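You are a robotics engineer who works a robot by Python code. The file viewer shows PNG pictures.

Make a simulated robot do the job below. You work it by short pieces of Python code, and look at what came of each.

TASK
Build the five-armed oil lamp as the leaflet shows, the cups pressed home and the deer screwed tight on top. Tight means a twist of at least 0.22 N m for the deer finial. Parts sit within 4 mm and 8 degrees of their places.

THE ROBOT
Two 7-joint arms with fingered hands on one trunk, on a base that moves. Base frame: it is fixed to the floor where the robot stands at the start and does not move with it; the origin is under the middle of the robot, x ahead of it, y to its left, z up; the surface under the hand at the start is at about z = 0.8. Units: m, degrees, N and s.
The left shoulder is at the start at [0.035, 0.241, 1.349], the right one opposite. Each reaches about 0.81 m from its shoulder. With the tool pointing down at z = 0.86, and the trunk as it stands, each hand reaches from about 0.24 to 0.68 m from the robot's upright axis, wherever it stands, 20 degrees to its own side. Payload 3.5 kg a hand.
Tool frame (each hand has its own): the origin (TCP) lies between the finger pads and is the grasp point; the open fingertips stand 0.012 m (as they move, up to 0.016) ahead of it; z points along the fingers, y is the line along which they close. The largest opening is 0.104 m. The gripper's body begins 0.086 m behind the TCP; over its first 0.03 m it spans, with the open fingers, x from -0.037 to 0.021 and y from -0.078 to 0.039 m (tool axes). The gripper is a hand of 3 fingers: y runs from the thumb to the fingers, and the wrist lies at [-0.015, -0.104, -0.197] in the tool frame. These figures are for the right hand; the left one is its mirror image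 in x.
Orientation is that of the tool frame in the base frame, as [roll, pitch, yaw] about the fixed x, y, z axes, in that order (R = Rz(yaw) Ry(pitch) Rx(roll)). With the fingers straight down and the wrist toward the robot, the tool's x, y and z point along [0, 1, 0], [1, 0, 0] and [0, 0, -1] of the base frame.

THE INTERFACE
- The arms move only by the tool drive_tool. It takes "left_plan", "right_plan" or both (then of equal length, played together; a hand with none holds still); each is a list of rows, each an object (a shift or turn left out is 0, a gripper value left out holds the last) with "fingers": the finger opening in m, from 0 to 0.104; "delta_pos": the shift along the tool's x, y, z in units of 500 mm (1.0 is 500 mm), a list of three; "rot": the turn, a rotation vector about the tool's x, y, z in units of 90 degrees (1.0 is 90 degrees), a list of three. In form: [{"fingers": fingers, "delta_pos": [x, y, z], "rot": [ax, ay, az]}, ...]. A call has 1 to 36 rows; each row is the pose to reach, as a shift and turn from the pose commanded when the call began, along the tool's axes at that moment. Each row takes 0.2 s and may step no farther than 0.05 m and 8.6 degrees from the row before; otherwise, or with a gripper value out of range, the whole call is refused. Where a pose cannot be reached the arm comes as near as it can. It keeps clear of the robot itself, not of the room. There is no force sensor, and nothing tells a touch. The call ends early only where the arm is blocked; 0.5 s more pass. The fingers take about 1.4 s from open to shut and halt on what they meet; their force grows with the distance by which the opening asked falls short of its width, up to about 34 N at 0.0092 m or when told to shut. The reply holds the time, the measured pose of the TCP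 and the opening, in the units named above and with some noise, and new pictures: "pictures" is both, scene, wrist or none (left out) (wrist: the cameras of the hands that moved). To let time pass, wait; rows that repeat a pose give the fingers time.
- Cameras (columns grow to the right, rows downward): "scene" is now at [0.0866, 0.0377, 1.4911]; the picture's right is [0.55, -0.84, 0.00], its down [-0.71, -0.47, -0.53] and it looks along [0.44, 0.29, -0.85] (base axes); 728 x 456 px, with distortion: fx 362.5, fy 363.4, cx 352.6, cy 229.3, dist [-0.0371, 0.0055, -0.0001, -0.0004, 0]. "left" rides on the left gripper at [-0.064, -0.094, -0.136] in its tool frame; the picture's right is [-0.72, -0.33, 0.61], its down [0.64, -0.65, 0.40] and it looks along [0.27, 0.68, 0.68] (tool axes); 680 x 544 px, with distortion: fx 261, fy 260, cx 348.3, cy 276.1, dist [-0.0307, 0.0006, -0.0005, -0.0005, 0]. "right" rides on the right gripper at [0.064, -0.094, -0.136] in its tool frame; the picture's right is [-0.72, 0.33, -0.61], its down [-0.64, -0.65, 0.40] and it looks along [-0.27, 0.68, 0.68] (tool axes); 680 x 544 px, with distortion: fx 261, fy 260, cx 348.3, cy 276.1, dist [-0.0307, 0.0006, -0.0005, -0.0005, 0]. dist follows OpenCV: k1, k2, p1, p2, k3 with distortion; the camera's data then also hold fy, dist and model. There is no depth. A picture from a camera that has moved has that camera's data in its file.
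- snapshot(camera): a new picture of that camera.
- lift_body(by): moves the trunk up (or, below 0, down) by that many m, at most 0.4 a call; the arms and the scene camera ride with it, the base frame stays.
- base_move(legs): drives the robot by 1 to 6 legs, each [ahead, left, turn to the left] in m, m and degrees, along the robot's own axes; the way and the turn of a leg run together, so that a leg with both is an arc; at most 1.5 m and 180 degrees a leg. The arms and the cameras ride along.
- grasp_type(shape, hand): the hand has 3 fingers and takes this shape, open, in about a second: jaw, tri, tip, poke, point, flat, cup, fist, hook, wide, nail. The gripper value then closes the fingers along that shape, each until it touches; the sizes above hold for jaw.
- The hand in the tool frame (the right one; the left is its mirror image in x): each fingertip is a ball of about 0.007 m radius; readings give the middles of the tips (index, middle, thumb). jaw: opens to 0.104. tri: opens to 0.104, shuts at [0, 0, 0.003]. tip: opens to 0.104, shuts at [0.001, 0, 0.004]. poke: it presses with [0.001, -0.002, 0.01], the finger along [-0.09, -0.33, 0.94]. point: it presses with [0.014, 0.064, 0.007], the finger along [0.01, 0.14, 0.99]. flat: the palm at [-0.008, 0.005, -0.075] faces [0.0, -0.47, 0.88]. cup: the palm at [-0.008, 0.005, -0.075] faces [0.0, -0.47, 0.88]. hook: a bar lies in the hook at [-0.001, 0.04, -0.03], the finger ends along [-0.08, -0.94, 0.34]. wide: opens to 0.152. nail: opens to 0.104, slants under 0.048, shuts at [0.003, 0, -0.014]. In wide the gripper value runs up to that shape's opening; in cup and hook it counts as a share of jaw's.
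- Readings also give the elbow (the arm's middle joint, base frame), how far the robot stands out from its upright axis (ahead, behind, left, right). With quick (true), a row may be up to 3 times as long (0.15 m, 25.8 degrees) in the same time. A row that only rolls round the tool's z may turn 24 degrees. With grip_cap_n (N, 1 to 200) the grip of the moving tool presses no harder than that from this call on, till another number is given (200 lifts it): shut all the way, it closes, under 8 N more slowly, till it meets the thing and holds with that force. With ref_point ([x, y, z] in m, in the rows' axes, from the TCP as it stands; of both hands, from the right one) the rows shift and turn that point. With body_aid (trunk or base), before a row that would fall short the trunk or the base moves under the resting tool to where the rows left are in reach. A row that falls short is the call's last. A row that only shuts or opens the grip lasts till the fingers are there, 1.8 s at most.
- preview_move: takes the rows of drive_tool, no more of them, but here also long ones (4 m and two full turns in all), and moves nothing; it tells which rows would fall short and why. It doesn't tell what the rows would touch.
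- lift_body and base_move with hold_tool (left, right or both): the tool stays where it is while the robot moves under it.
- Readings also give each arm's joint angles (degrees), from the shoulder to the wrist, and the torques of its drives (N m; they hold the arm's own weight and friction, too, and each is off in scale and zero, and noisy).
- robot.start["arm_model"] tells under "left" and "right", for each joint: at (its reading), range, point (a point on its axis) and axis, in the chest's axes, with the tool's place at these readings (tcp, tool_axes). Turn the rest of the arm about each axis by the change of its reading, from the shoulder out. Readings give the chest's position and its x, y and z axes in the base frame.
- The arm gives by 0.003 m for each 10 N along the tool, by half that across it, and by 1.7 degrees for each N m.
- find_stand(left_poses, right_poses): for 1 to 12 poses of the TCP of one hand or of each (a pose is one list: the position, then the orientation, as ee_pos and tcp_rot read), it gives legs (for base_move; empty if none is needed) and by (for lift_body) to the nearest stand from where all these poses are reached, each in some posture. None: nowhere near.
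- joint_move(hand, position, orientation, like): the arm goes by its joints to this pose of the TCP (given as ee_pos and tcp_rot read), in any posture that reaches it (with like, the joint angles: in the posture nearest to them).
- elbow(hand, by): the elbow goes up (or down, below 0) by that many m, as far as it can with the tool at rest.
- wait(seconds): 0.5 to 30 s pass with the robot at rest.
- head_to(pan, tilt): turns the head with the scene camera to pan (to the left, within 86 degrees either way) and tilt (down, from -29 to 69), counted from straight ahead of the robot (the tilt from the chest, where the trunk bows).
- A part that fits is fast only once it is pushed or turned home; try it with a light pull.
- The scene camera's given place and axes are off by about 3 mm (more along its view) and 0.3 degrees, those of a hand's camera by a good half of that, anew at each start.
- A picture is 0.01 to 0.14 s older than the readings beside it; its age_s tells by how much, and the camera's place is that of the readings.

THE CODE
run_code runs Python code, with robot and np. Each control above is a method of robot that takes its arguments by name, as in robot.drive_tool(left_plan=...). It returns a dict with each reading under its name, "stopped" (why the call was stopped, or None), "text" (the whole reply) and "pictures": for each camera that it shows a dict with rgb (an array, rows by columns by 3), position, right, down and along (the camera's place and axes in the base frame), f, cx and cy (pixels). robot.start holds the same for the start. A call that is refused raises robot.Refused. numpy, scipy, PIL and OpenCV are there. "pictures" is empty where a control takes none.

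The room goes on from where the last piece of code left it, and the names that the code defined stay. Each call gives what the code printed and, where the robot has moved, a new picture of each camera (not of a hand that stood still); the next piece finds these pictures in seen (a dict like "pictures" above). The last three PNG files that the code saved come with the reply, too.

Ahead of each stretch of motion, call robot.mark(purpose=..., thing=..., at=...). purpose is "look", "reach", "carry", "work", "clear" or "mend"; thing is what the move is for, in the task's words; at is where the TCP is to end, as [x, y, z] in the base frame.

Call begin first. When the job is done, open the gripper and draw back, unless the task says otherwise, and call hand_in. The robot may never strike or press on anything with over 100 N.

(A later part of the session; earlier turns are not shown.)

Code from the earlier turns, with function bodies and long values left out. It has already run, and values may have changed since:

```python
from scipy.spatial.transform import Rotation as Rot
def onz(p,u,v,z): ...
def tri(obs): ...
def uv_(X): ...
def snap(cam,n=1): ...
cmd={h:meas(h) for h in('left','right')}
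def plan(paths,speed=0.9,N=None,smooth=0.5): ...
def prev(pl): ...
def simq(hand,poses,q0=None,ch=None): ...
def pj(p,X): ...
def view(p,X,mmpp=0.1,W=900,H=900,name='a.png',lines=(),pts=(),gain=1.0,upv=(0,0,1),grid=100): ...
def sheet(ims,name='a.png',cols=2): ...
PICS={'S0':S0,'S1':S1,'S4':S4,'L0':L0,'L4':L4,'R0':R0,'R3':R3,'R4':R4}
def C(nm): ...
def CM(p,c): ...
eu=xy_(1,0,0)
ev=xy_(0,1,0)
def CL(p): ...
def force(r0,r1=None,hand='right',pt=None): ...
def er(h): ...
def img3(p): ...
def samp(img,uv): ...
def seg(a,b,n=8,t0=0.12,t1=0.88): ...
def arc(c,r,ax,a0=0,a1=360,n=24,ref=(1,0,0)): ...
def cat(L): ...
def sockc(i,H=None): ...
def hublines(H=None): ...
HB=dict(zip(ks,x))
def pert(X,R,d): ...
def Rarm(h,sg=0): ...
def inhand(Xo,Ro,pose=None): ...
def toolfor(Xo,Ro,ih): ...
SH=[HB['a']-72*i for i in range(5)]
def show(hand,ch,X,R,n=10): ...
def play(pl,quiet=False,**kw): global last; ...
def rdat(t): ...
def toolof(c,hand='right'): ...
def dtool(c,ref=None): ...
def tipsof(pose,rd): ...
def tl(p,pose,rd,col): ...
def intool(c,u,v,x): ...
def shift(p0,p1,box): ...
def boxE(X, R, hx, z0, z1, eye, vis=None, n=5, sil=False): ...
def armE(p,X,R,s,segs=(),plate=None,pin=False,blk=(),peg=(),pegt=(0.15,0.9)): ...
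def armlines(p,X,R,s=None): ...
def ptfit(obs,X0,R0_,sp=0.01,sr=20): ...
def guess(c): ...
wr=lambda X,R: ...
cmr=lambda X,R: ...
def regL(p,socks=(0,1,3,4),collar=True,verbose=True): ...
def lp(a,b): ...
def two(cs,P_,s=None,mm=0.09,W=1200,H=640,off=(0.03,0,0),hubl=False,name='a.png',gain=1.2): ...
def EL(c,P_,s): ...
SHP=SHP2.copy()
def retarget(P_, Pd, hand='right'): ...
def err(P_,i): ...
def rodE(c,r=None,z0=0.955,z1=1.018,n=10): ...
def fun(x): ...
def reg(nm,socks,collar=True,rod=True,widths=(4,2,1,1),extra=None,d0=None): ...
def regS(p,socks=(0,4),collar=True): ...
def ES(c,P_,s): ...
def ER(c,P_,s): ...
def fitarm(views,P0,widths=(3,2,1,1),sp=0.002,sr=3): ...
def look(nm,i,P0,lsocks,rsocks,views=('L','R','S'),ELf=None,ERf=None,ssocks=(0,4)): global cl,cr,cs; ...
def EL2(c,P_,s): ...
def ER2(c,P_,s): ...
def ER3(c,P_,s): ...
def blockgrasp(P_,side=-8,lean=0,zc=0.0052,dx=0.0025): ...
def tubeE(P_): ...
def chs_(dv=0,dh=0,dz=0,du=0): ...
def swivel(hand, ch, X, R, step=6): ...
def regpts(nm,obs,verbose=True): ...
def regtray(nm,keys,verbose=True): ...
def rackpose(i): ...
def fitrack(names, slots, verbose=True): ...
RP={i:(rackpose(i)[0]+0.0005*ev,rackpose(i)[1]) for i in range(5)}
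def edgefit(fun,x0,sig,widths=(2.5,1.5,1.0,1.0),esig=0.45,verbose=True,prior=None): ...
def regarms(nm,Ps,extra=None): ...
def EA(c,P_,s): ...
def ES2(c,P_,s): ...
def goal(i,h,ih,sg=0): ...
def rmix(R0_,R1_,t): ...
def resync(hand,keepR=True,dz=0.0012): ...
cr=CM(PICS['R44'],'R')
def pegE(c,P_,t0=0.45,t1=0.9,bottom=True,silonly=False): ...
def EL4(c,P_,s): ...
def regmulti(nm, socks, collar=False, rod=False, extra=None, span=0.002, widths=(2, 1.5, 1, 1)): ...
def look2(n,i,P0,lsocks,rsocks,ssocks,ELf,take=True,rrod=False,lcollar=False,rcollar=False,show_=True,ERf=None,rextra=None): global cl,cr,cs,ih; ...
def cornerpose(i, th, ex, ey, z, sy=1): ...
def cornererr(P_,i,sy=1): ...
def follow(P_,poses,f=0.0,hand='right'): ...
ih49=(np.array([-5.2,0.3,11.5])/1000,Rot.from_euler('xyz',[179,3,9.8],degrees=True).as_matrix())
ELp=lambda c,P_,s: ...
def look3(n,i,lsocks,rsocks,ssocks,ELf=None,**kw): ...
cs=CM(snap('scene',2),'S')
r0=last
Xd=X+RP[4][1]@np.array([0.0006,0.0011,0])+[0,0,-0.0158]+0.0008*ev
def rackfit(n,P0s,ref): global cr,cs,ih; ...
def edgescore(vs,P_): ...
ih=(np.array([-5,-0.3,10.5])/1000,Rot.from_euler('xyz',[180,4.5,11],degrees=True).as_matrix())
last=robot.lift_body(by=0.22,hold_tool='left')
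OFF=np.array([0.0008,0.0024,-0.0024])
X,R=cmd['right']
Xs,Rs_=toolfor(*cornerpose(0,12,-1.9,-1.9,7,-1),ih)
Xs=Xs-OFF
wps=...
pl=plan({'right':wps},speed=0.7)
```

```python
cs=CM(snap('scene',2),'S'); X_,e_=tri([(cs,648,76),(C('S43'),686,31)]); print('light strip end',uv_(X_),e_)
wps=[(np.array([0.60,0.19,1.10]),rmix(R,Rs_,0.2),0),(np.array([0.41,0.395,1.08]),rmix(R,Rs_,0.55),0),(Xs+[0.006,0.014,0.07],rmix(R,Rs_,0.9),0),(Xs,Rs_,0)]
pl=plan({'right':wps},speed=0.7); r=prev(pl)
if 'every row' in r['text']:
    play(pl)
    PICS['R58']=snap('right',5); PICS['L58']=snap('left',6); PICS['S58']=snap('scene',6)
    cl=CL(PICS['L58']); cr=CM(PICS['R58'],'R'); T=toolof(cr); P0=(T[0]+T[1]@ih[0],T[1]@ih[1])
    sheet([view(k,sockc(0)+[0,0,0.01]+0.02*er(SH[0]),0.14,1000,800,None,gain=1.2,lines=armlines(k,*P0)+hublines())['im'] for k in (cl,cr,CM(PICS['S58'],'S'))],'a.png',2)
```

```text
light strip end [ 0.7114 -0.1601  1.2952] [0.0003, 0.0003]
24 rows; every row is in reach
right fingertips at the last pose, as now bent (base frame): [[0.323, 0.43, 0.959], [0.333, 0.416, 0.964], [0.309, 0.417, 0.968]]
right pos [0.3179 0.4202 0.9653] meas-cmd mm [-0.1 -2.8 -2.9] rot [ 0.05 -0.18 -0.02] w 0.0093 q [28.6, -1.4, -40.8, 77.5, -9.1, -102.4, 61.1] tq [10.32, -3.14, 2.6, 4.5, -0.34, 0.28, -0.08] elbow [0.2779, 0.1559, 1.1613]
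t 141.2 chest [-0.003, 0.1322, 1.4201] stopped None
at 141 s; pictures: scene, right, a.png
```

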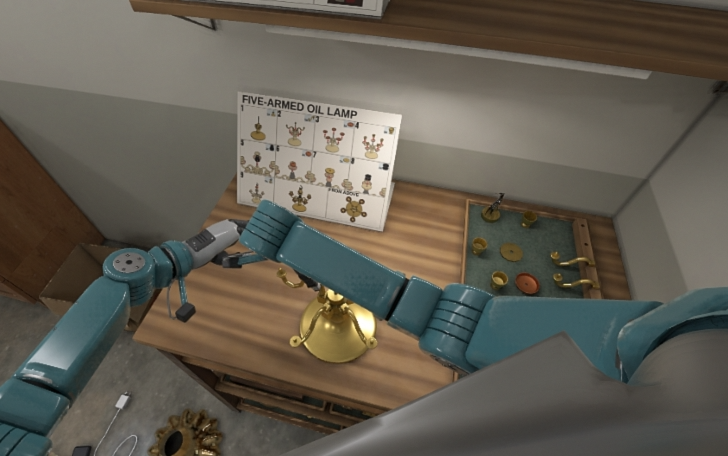

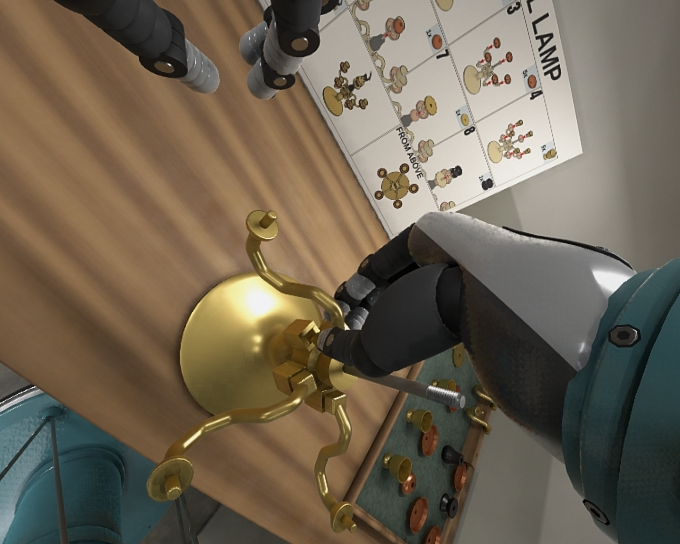

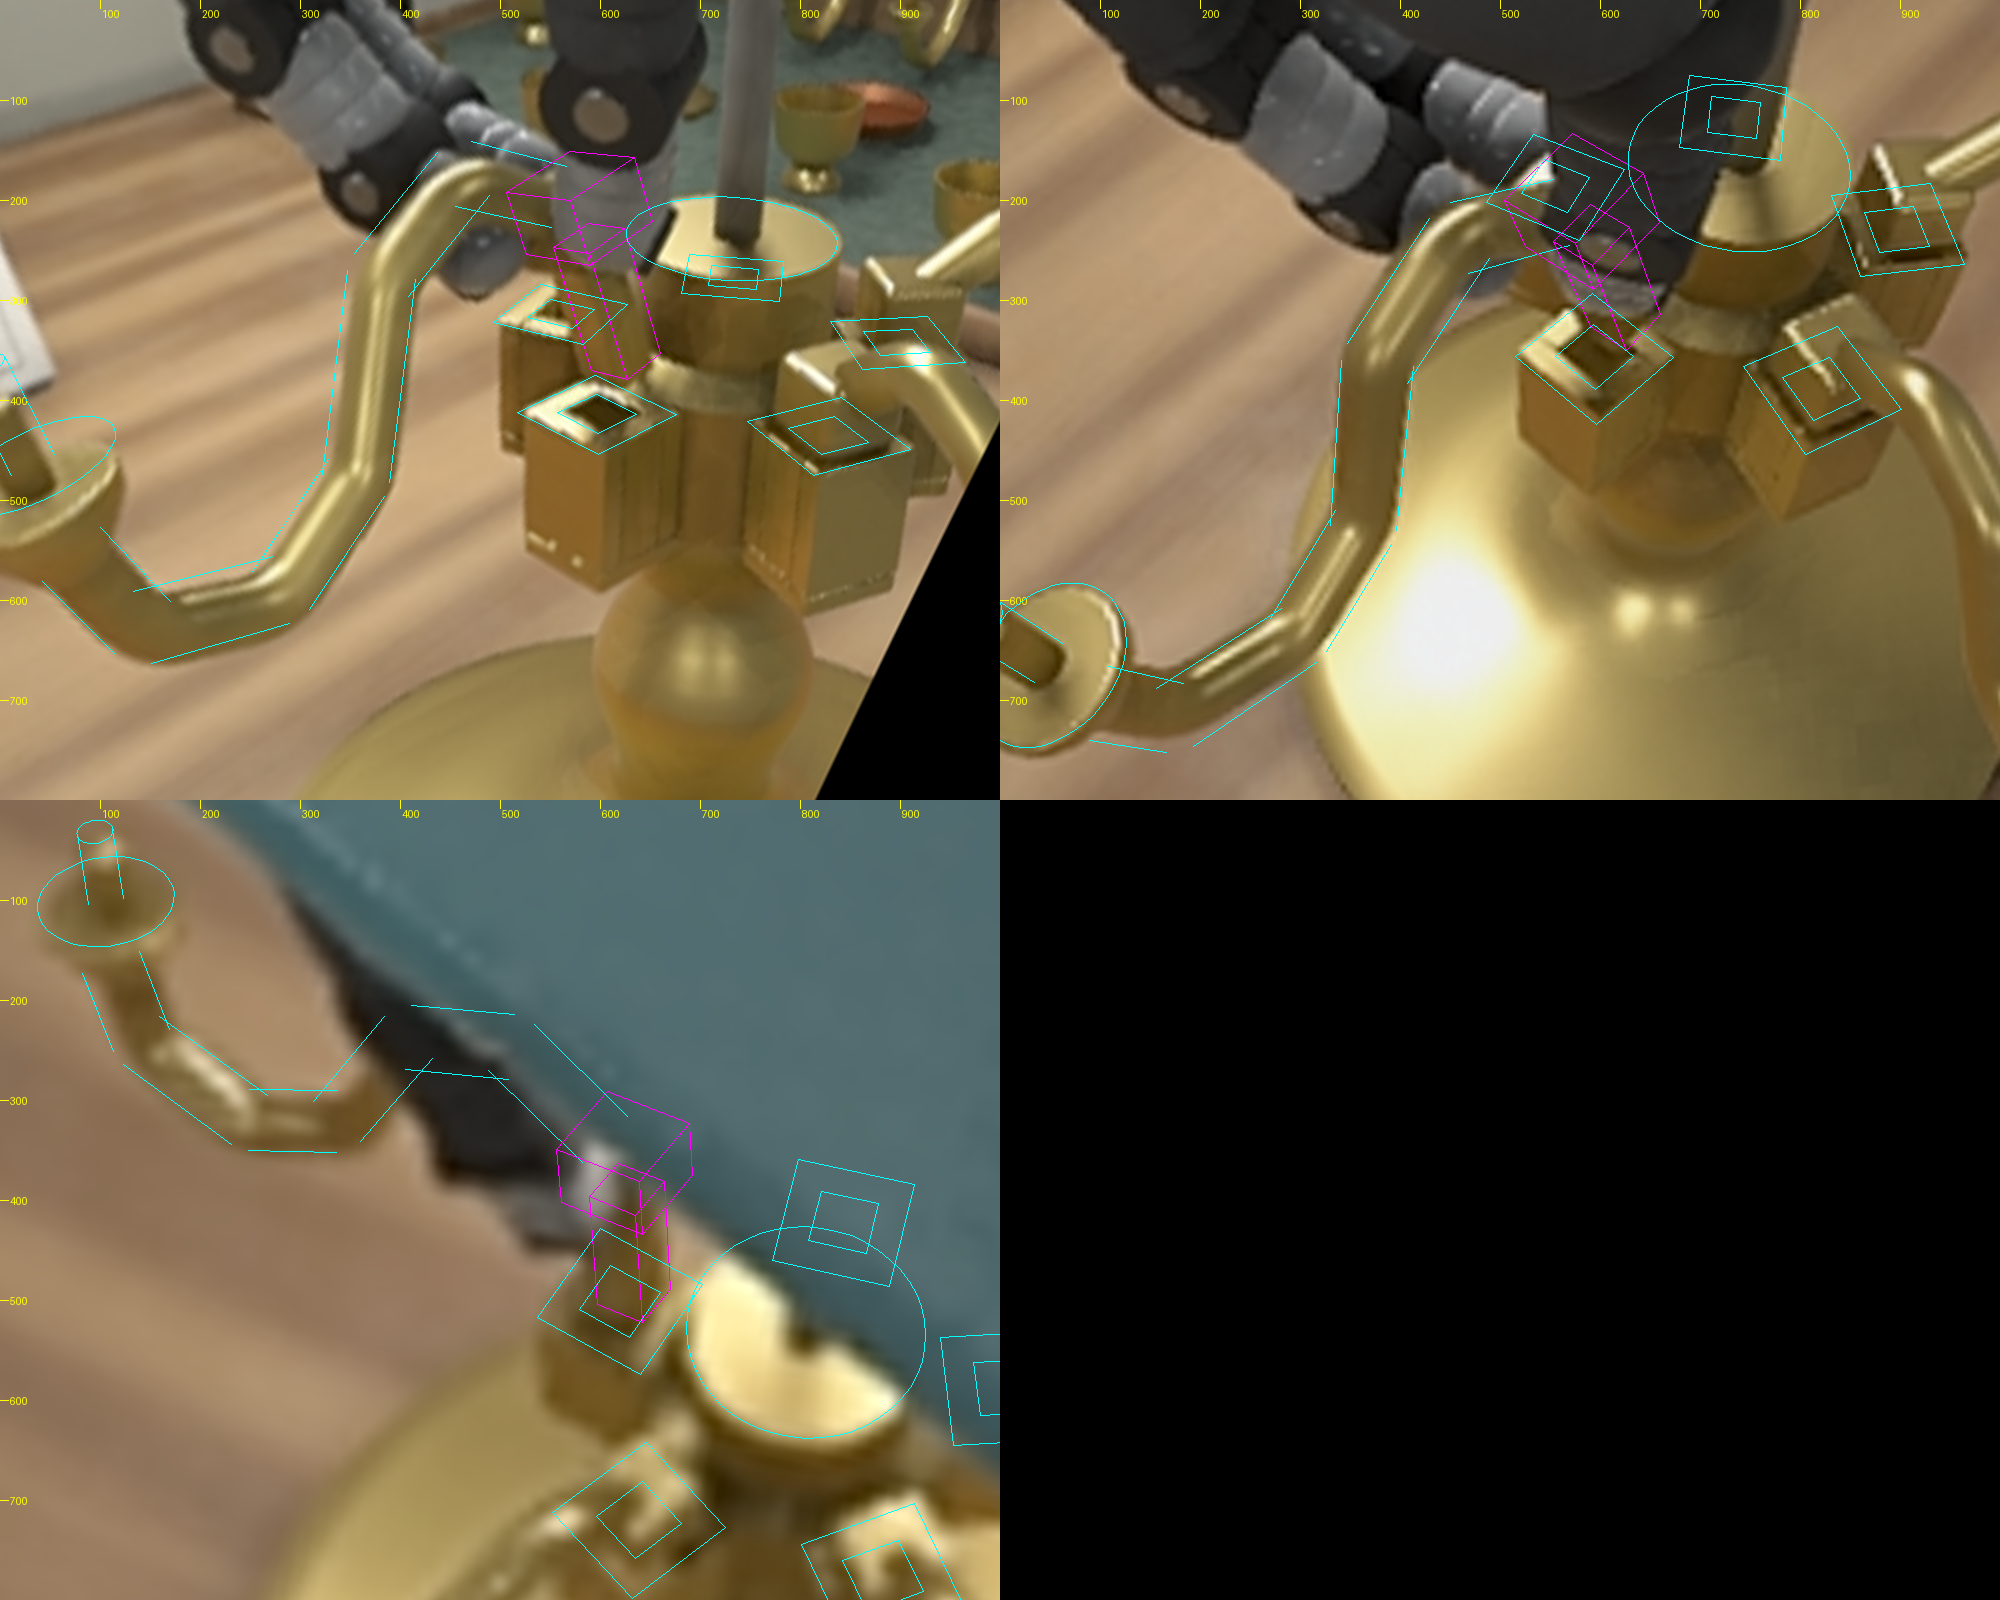

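```python
def ELfull(c,P_,s): return (c,*cat([pegE(c,P_,0.4,0.9,bottom=True),armE(c,*P_,s,segs=[1,2,3,(4,0.1,0.9,(1,-1))],pin=True)]))
def ES3(c,P_,s): return (c,*armE(c,*P_,s,segs=[0,1,2],pin=True))
def look4(n,i,lsocks,rsocks,ELf,sy,take=True,ESf=None,sreg=None,rrod=None,lcollar=False,sp=0.0015,rextra=None,P0=None,rcollar=False):
    global cl,cr,cs,ih
    if take: PICS['R%d'%n]=snap('right',5); PICS['L%d'%n]=snap('left',6); PICS['S%d'%n]=snap('scene',6)
    cl=regL(PICS['L%d'%n],socks=lsocks,collar=lcollar,verbose=True)
    cr=regmulti('R%d'%n,rsocks,collar=rcollar,extra=lambda c:([rodE(c,**rrod)] if rrod else [])+(rextra(c) if rextra else [])); print('tool seen-cmd',dtool(cr))
    vs=[(cr,EA)]
    if ESf: cs=regmulti('S%d'%n,(),extra=sreg,span=0.001); vs.append((cs,ESf))
    T=toolof(cr)
    if P0 is None: P0=(T[0]+T[1]@ih[0],T[1]@ih[1])
    P_=fitarm(([(cl,ELf)] if ELf else [])+vs,P0,sp=sp,widths=(4,2.5,1.5,1,1)); err(P_,i); cornererr(P_,i,sy); ih=inhand(*P_,pose=T); print('in hand',(ih[0]*1000).round(1),Rot.from_matrix(ih[1]).as_euler('xyz',degrees=True).round(1))
    sheet([view(cl,sockc(i)+[0,0,0.012],0.06,1000,800,None,gain=1.2,lines=armlines(cl,*P_)+hublines())['im'],view(cl,sockc(i)+[0,0,0.012],0.06,1000,800,None,gain=1.2)['im']]+[view(k,sockc(i)+[0,0,0.01]+0.03*er(SH[i]),0.14,1000,800,None,gain=1.2,lines=armlines(k,*P_)+hublines())['im'] for k in [v[0] for v in vs]+([cl] if len(vs)<2 else [])],'a.png',2)
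    return P_
Pn=look4(58,0,(0,1),(0,),ELfull,-1,take=False,rrod=dict(z0=0.985,z1=1.018),rextra=lambda c:[arc([HB['x'],HB['y'],HB['z']+HB['cz']],HB['cr'],[0,0,1],170,260,10)])
cs_=CM(PICS['S58'],'S')
for z in (1.30,1.32,1.34): print(z,uv_(onz(cs_,728,78,z)),uv_(onz(cs_,135,12,z)),uv_(onz(cs_,728,55,z)))
```

```text
edge rms px 0.22 used ['54/68'] max prior dev 0.8
L shift px [ 0.7623 -0.9134]
edge rms px 0.26 used ['53/64'] max prior dev 0.6
R58 [-0.9 -0.4  0.3] [-0.01 -0.02 -0.  ]
tool seen-cmd (array([-0. ,  0.6, -3.4]), array([ 0.11, -0.11,  0.09]))
edge rms px 0.42 used ['62/92', '81/92'] max prior dev 0.8
peg tip rel. socket mm (out,left,up) [-2.47  1.23  6.12] tilt deg [10.3 12.3 -0.2]
low corner rel. hole corner [-3.09 -1.8   4.67]
in hand [-4.4  0.7 11.4] [178.5   4.2  11.5]
1.3 [ 0.731  -0.2759  1.3   ] [0.7201 0.7091 1.3   ] [ 0.8121 -0.3061  1.3   ]
1.32 [ 0.6855 -0.2444  1.32  ] [0.6754 0.6675 1.32  ] [ 0.7606 -0.2723  1.32  ]
1.34 [ 0.64   -0.2129  1.34  ] [0.6308 0.6259 1.34  ] [ 0.7091 -0.2385  1.34  ]
at 141 s; pictures: a.png
```

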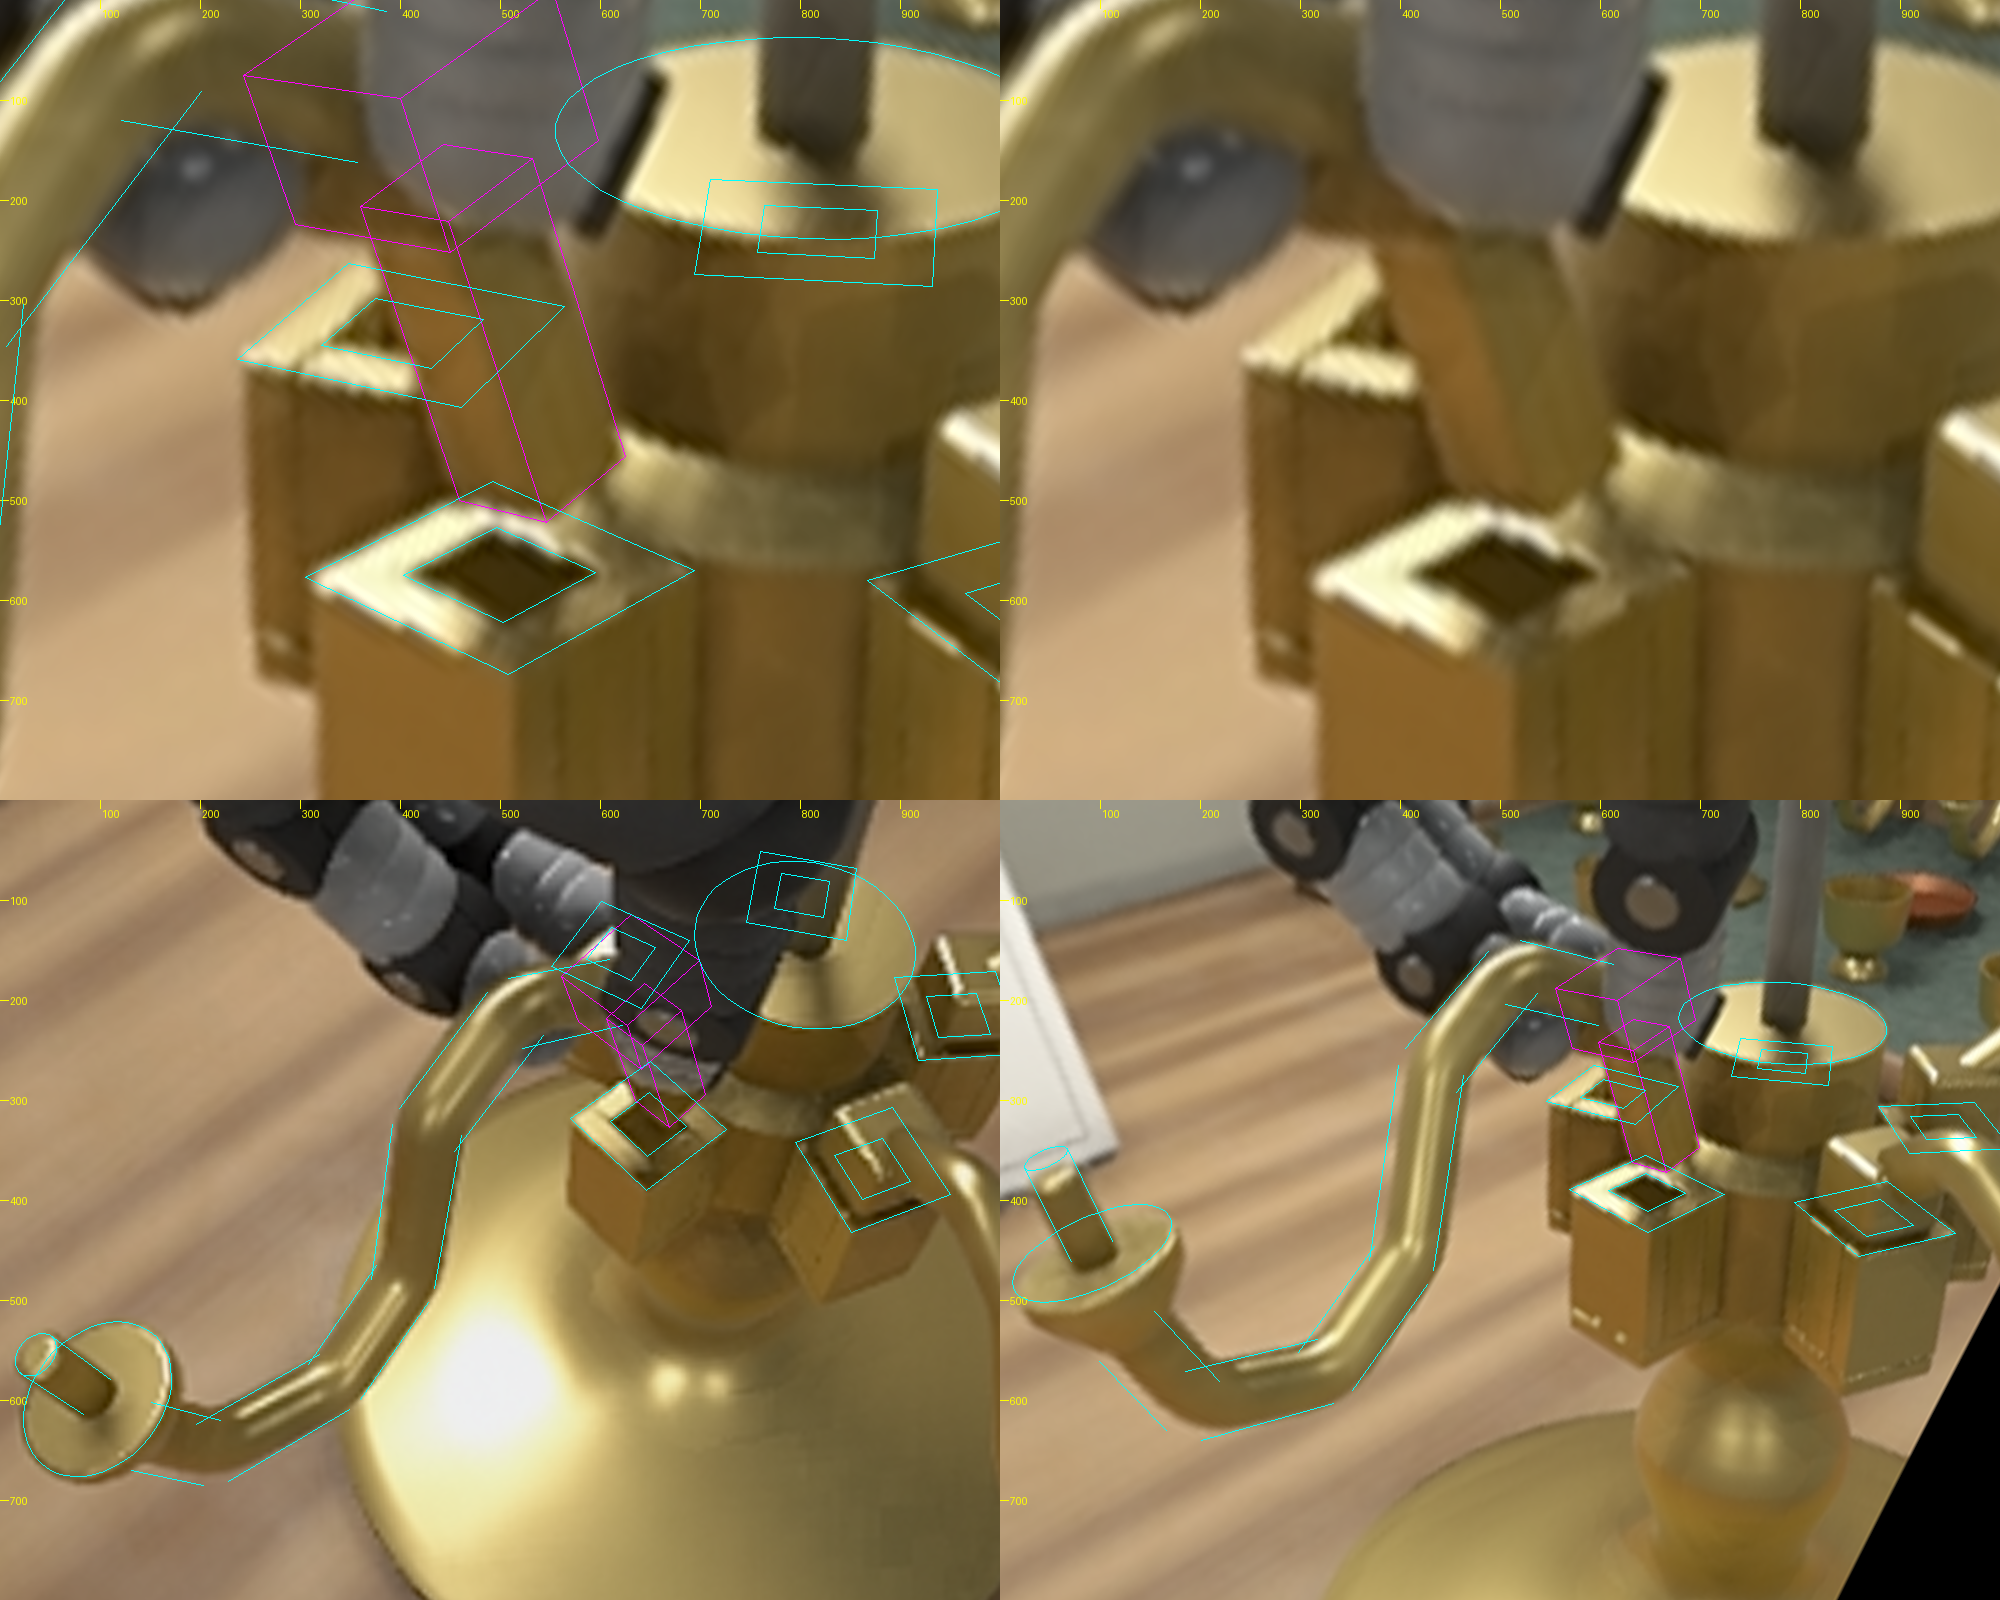

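```python
def pegEs(c,P_,s,t0=0.45,t1=0.9,bottom=True):
    L=[]
    for key,vb,vc,a,b in boxE(*P_,s[20],-s[21],0,c['position']):
        if not(vb or vc): continue
        if key[0]==2: L.append(seg(b,a,8,t0,t1))
        elif bottom and abs((P_[1].T@(a-P_[0]))[2]+s[21])<1e-6: L.append(seg(a,b,4,0.25,0.75))
    return cat(L)
def blkE(c,P_,s,top=True,vert=True,bot=True):
    L=[]
    for key,vb,vc,a,b in boxE(*P_,s[22],0,s[23],c['position']):
        if not(vb or vc): continue
        z=(P_[1].T@(a-P_[0]))[2]
        if (key[0]==2 and vert) or (key[0]!=2 and ((z>0.005 and top) or (z<0.005 and bot))): L.append(seg(a,b,4,0.25,0.75))
    return cat(L)
hubc=np.array([HB['x'],HB['y'],HB['z']+HB['cz']])
cs58=regmulti('S58',(),extra=lambda c:[arc(hubc,HB['cr'],[0,0,1],150,290,14)],span=0.001)
cl58,cr58=cl,cr
sets=[]
sets.append((Pn,[(cl58,lambda c,P_,s:cat([pegEs(c,P_,s),armE(c,*P_,s,segs=[(0,0.1,0.45,(1,-1)),1,2,3,4],plate=(0,360),pin=True)])),(cr58,lambda c,P_,s:EA(c,P_,s)[1:]),(cs58,lambda c,P_,s:cat([armE(c,*P_,s,segs=[(0,0.1,0.5,(1,-1)),1,2],pin=True),pegEs(c,P_,s,0.3,0.6,False)]))]))
for n in(44,45,49):
    c1=regL(PICS['L%d'%n],socks=(0,1,4),collar=False,verbose=False); c2=C('R%d'%n); c3=C('S%d'%n); T=toolof(c2); P0=(T[0]+T[1]@ih49[0],T[1]@ih49[1])
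    P0=fitarm([(c1,EL4),(c2,EA)]+([(c3,ES2)] if n!=49 else []),P0)
    sets.append((P0,[(c1,(lambda c,P_,s:cat([pegEs(c,P_,s),armE(c,*P_,s,segs=[(4,0.1,0.9,(1,-1))])])) if n!=49 else (lambda c,P_,s:pegEs(c,P_,s,0.3))),(c2,lambda c,P_,s:EA(c,P_,s)[1:]),(c3,(lambda c,P_,s:ES2(c,P_,s)[1:]) if n!=49 else (lambda c,P_,s:armE(c,*P_,s,segs=[1,2],plate=(0,360))))]))
# the two seated arms, seen by the right and left cameras
for i in(3,4):
    P0=(sockc(i)+[0,0,0.001],Rarm(SH[i],2.5)); v_=[(cr58,lambda c,P_,s:cat([armE(c,*P_,s,segs=[1,2,3,4,(5,0.1,0.5,(1,-1))],plate=(0,360),pin=True),blkE(c,P_,s)])),(cl58,lambda c,P_,s:cat([blkE(c,P_,s),armE(c,*P_,s,segs=[(5,0.1,0.5,(1,-1))])])),(cs58,lambda c,P_,s:ES2(c,P_,s)[1:])]
    sets.append((P0,v_))
S0=SHP.copy(); nS=len(S0)
def fun(x):
    s=S0+x[:nS]; out=[]
    for k,(P0,vs) in enumerate(sets):
        P_=pert(*P0,x[nS+6*k:nS+6*k+6]); out+=[(c,*f(c,P_,s)) for c,f in vs]
    return out
sig=np.r_[np.full(14,0.001),0.001,0.001,0.0002,0.0002,0.0002,0.0005,0.0001,0.0007,0.0002,0.0005,np.tile([0.0015]*3+[np.radians(2)]*3,4),np.tile([0.0004]*2+[0.0007]+[np.radians(2)]*3,2)]
x,sd=edgefit(fun,np.zeros(len(sig)),sig,widths=(3,2,1.5,1,1))
S1=S0+x[:nS]; print((S0*1000).round(1)); print((S1*1000).round(1))
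PS=[pert(*P0,x[nS+6*k:nS+6*k+6]) for k,(P0,vs) in enumerate(sets)]
for P_,i in zip(PS,(0,4,4,4,3,4)): print(i,(1000*Rarm(SH[i]).T@(P_[0]+P_[1]@[0,0,-S1[21]]-sockc(i))).round(2),np.degrees(Rot.from_matrix(Rarm(SH[i]).T@P_[1]).as_rotvec()).round(1))
sheet([view(k,PS[0][0]+0.04*PS[0][1][:,0],0.13,1000,800,None,gain=1.2,lines=armlines(k,*PS[0],S1))['im'] for k in (cl58,cr58,cs58)]+[view(cr58,PS[5][0]+0.04*PS[5][1][:,0],0.13,1000,800,None,gain=1.2,lines=armlines(cr58,*PS[5],S1))['im']],'a.png',2)
```

```text
edge rms px 0.17 used ['14/14'] max prior dev 0.3
S58 [-0.  -0.4  0.1] [0.03 0.   0.  ]
L shift px [ 0.9537 -0.381 ]
edge rms px 0.28 used ['31/44', '59/92', '59/68'] max prior dev 0.3
L shift px [ 0.9066 -0.3444]
edge rms px 0.28 used ['32/44', '64/92', '62/68'] max prior dev 0.4
L shift px [ 0.5788 -0.0009]
edge rms px 0.36 used ['33/44', '71/92'] max prior dev 0.1
edge rms px 0.29 used ['105/124', '82/92', '61/72', '33/44', '83/92', '61/68', '31/44', '85/92', '64/68', '30/32', '85/92', '38/44', '105/128', '34/48', '64/68', '98/128', '33/48', '60/68'] max prior dev 2.2
[ 86.3   4.5  82.8  -9.   64.8 -16.5  48.8  -9.6  34.5  12.8  17.3  18.6   3.    8.   85.5  16.4   4.4   9.7   2.5  12.8   3.7  20.8   6.5   9.9]
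[ 84.5   4.9  81.5  -7.7  64.6 -16.5  47.   -8.8  32.4  13.9  17.8  18.5   1.9  10.   85.6  15.8   4.2   9.9   2.9  12.8   3.8  20.1   6.5  10.7]
0 [-2.52  1.05  6.18] [11.3 12.5 -0.3]
4 [0.62 0.88 8.14] [ 0.5 -1.4  0.8]
4 [ 1.28 -0.28  3.14] [ 0.8 -1.1  1. ]
4 [ 0.83 -0.63  2.86] [-11.9  10.9   1. ]
3 [ -0.27   0.71 -19.1 ] [0.6 2.2 0.2]
4 [ -0.36  -0.05 -19.26] [-0.2  1.9 -0.1]
at 141 s; pictures: a.png
```

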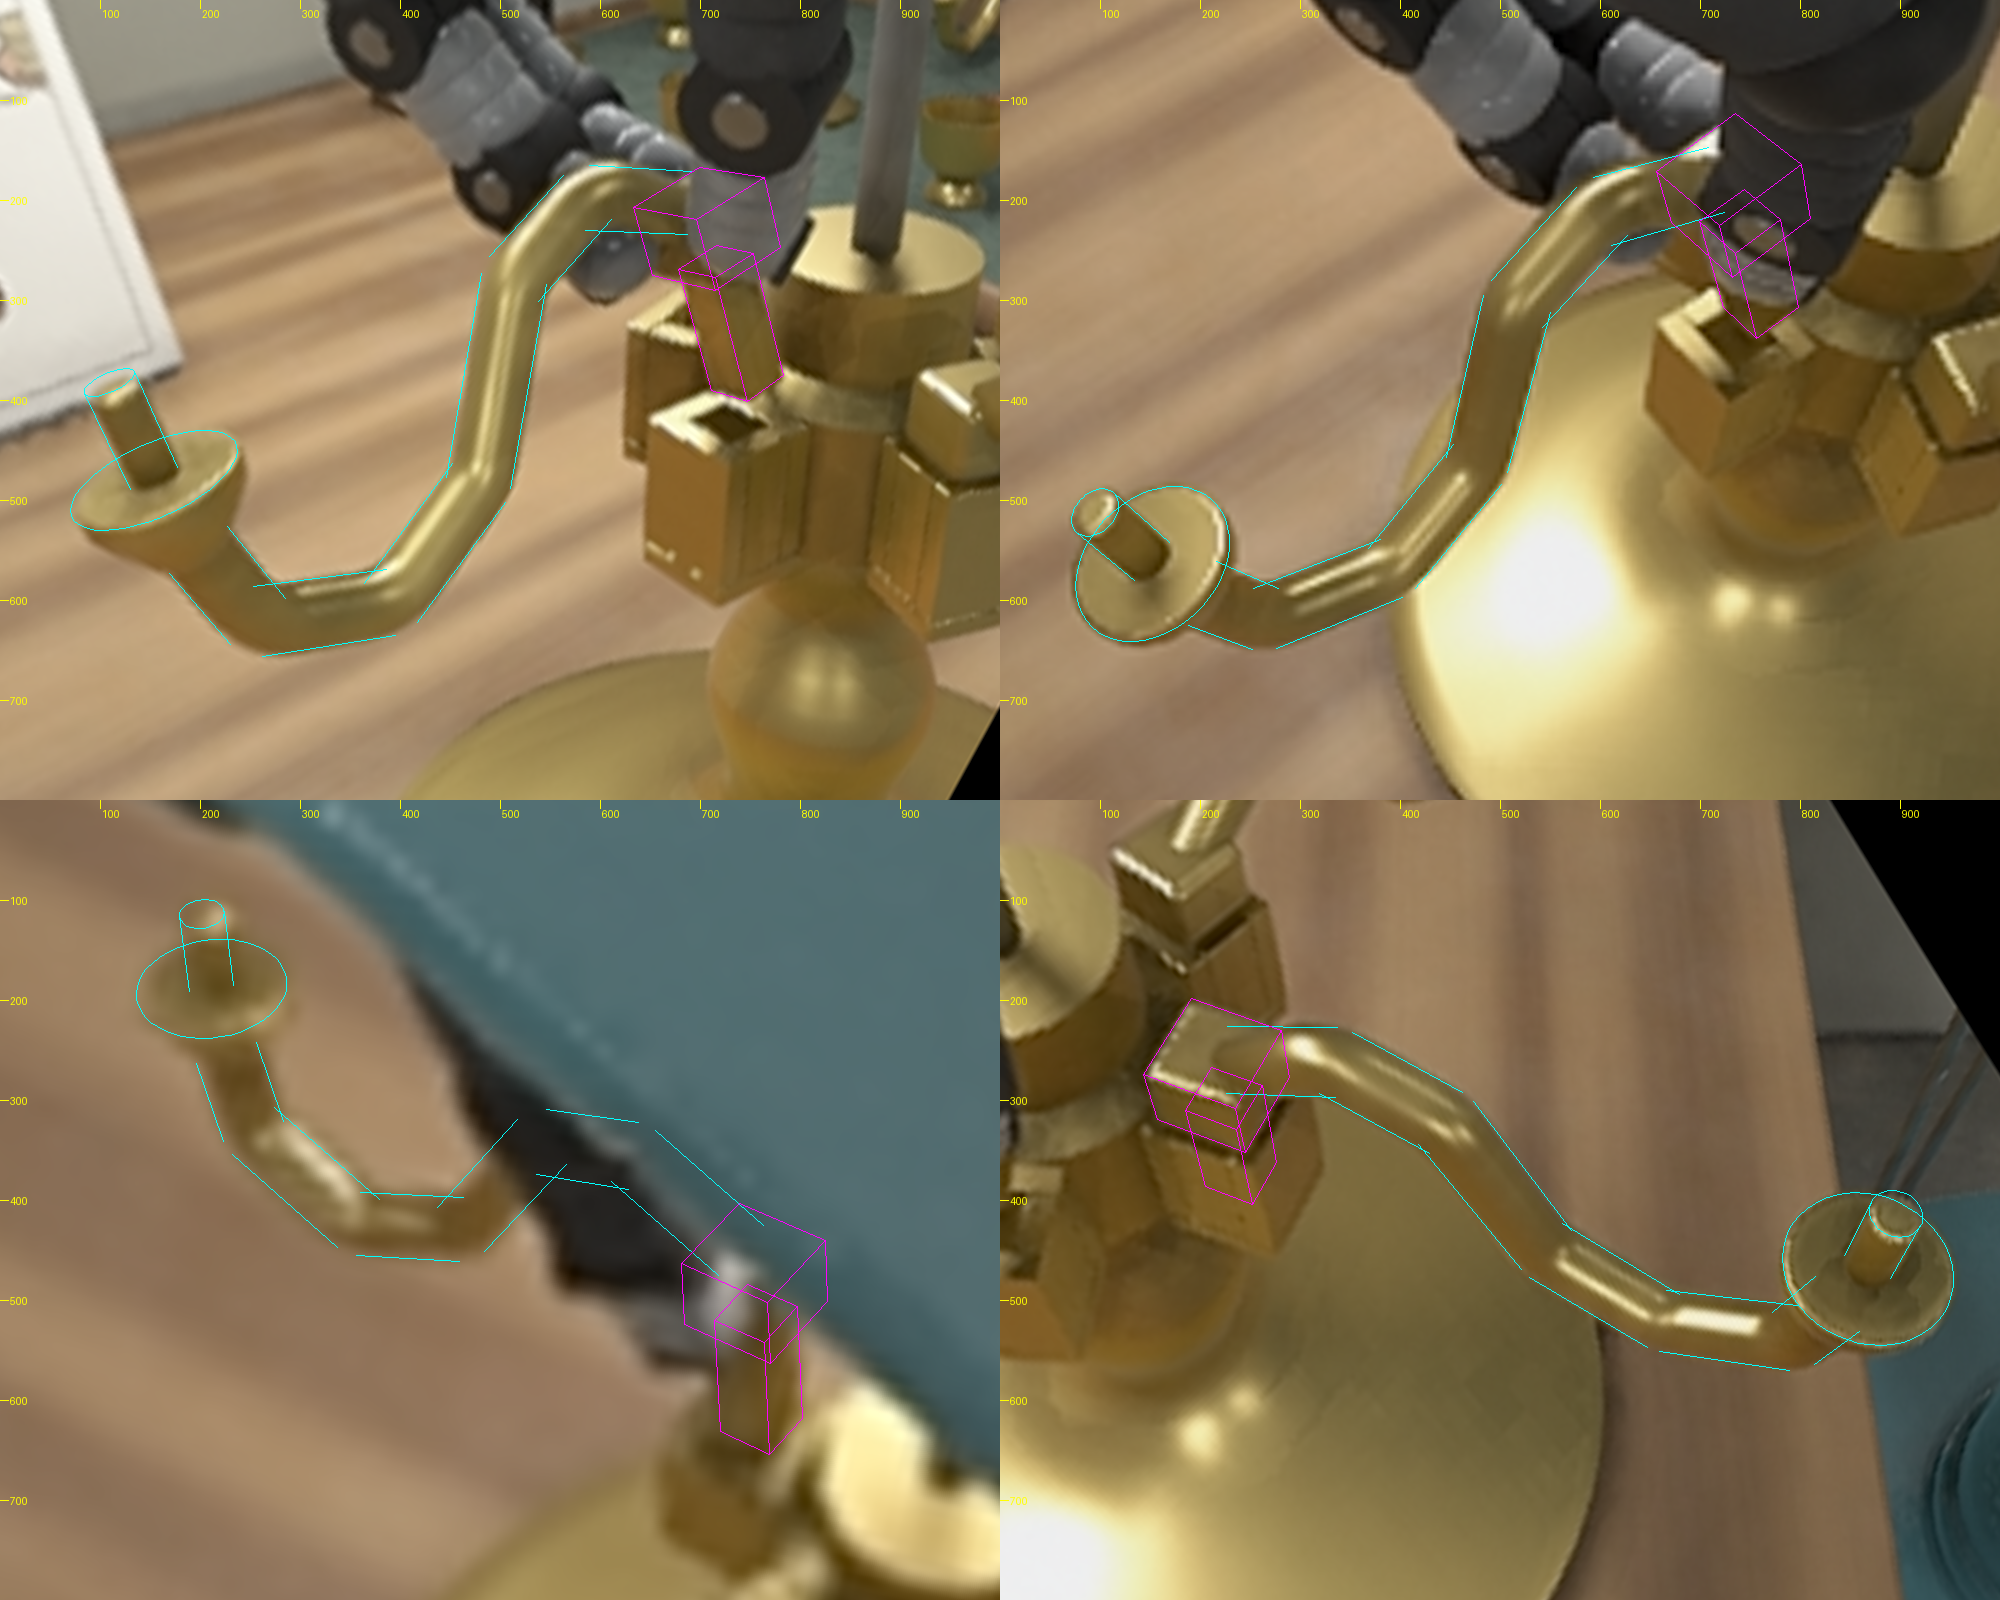

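```python
SHP=S1.copy(); PL=SHP[21]; Pn=PS[0]; ih=inhand(*Pn,pose=toolof(cr58))
def ELfull(c,P_,s): return (c,*cat([pegEs(c,P_,s,0.4,0.85),armE(c,*P_,s,segs=[(0,0.1,0.45,(1,-1)),1,2,3,4],plate=(0,360),pin=True)]))
def ES3(c,P_,s): return (c,*cat([armE(c,*P_,s,segs=[(0,0.1,0.5,(1,-1)),1,2],pin=True)]))
sreg=lambda c:[arc(hubc,HB['cr'],[0,0,1],150,290,14)]
rex=lambda c:[arc(hubc,HB['cr'],[0,0,1],170,260,10)]
pl=follow(Pn,[cornerpose(0,12,-2.4,-1.9,z,-1) for z in(2.8,1.0)]); play(pl)
Pn=look4(59,0,(0,1),(0,),ELfull,-1,rrod=dict(z0=0.985,z1=1.018),rextra=rex,ESf=ES3,sreg=sreg,sp=0.0007)
```

```text
right pos [0.3178 0.4228 0.9627] meas-cmd mm [-0.2 -0.6 -2. ] rot [-0.04 -0.31 -0.18] w 0.0093 q [28.5, -1.4, -40.4, 77.1, -8.6, -101.8, 60.9] tq [10.01, -3.52, 2.4, 4.09, -0.41, 0.38, -0.05] elbow [0.2791, 0.154, 1.1619]
t 141.9 chest [-0.0031, 0.1322, 1.4201] stopped None
edge rms px 0.26 used ['47/68'] max prior dev 0.6
L shift px [ 0.717  -0.7937]
edge rms px 0.27 used ['55/64'] max prior dev 1.3
R59 [-2.  -0.2  0.3] [-0.03 -0.05 -0.01]
tool seen-cmd (array([-0.4,  0.6, -2.4]), array([-0.18, -0.17, -0.11]))
edge rms px 0.22 used ['14/14'] max prior dev 0.3
S59 [-0.  -0.5  0.1] [0.04 0.   0.  ]
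edge rms px 0.33 used ['104/124', '80/92', '39/48'] max prior dev 0.6
peg tip rel. socket mm (out,left,up) [-2.28  1.21  3.34] tilt deg [11.4 12.3  0.2]
low corner rel. hole corner [-2.79 -1.73  1.78]
in hand [-4.7  1.6 12.3] [178.9   3.9  11.1]
at 142 s; pictures: scene, a.png
```

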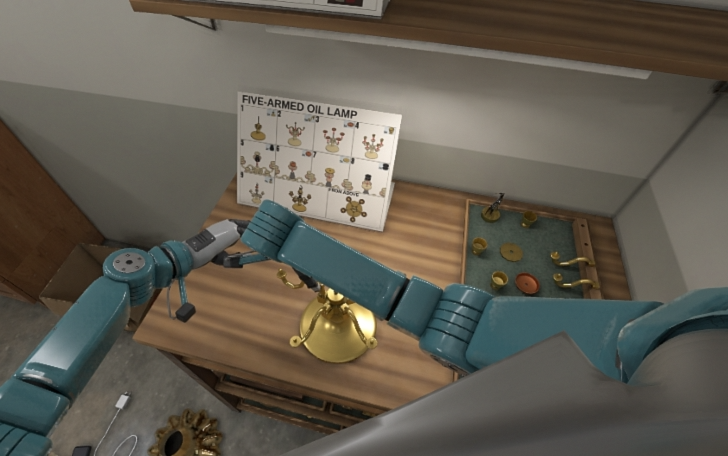

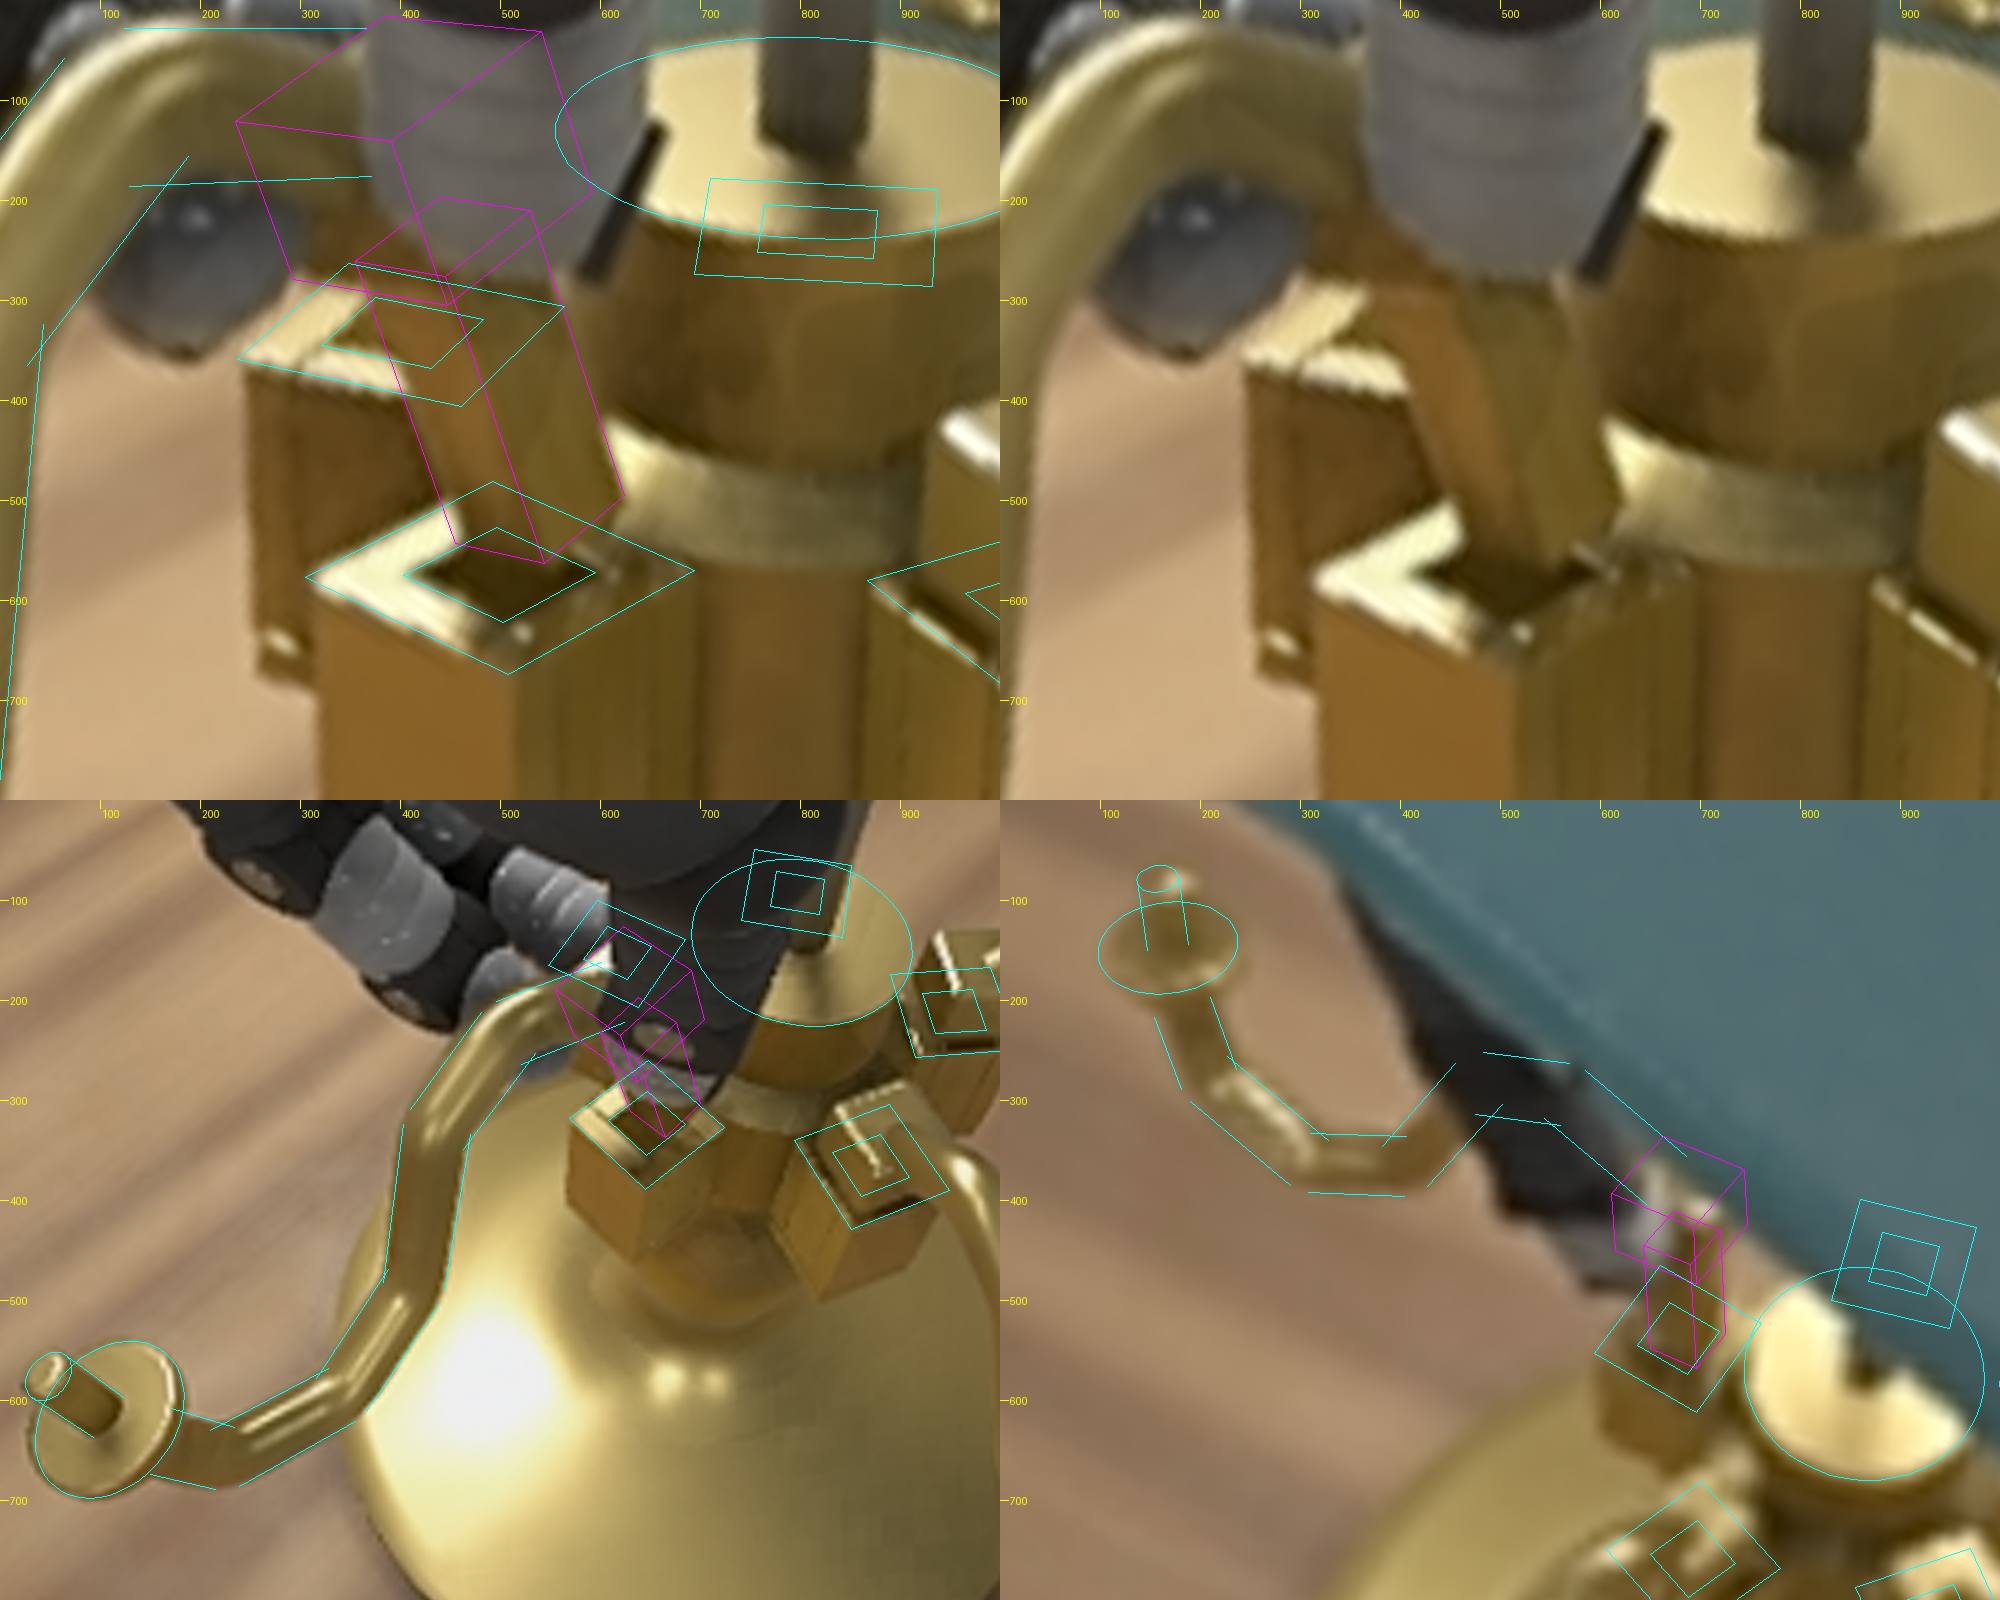

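```python
r0=last; ihfree=ih
ps=[cornerpose(0,11.7,e,e,z,-1) for e,z in((-1.8,0.3),(-1.5,-0.9),(-0.3,-1.7),(0.6,-2.6),(0.6,-3.6))]
pl=follow(Pn,ps); play(pl); print(force(r0)[0])
def ELin(c,P_,s): return (c,*cat([pegEs(c,P_,s,0.35,0.7,False),armE(c,*P_,s,segs=[(0,0.1,0.45,(1,-1)),1,2,3,4],plate=(0,360),pin=True)]))
Pn=look4(60,0,(0,),(0,),ELin,-1,rrod=dict(z0=0.985,z1=1.018),rextra=rex,ESf=ES3,sreg=sreg,sp=0.0007,lcollar=True)
```

```text
right pos [0.32   0.4257 0.9591] meas-cmd mm [ 0.8 -0.3 -0.2] rot [-0.08 -0.11 -0.24] w 0.0094 q [28.8, -1.7, -39.8, 75.6, -8.4, -100.3, 61.3] tq [10.02, -3.12, 2.22, 4.17, -0.51, 0.56, -0.01] elbow [0.2751, 0.1578, 1.1645]
t 143.1 chest [-0.0022, 0.1326, 1.4203] stopped None
[-0.5931 -0.7936  0.6996]
edge rms px 0.27 used ['50/64'] max prior dev 0.5
L shift px [ 0.6505 -0.6032]
edge rms px 0.25 used ['50/64'] max prior dev 1.1
R60 [-1.7 -1.3  0.3] [0.04 0.   0.06]
tool seen-cmd (array([ 0.1,  1.8, -0.9]), array([-0.04, -0.15, -0.26]))
edge rms px 0.07 used ['14/14'] max prior dev 0.3
S60 [-0.1 -0.4  0.1] [ 0.03 -0.01  0.  ]
edge rms px 0.35 used ['103/116', '78/92', '42/48'] max prior dev 1.2
peg tip rel. socket mm (out,left,up) [-0.3  -0.55  0.16] tilt deg [13.7 14.9 -0.1]
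low corner rel. hole corner [-0.91 -0.03 -1.7 ]
in hand [-5.5  1.5 12.1] [-179.1    0.6   11.2]
at 143 s; pictures: scene, right, a.png
```

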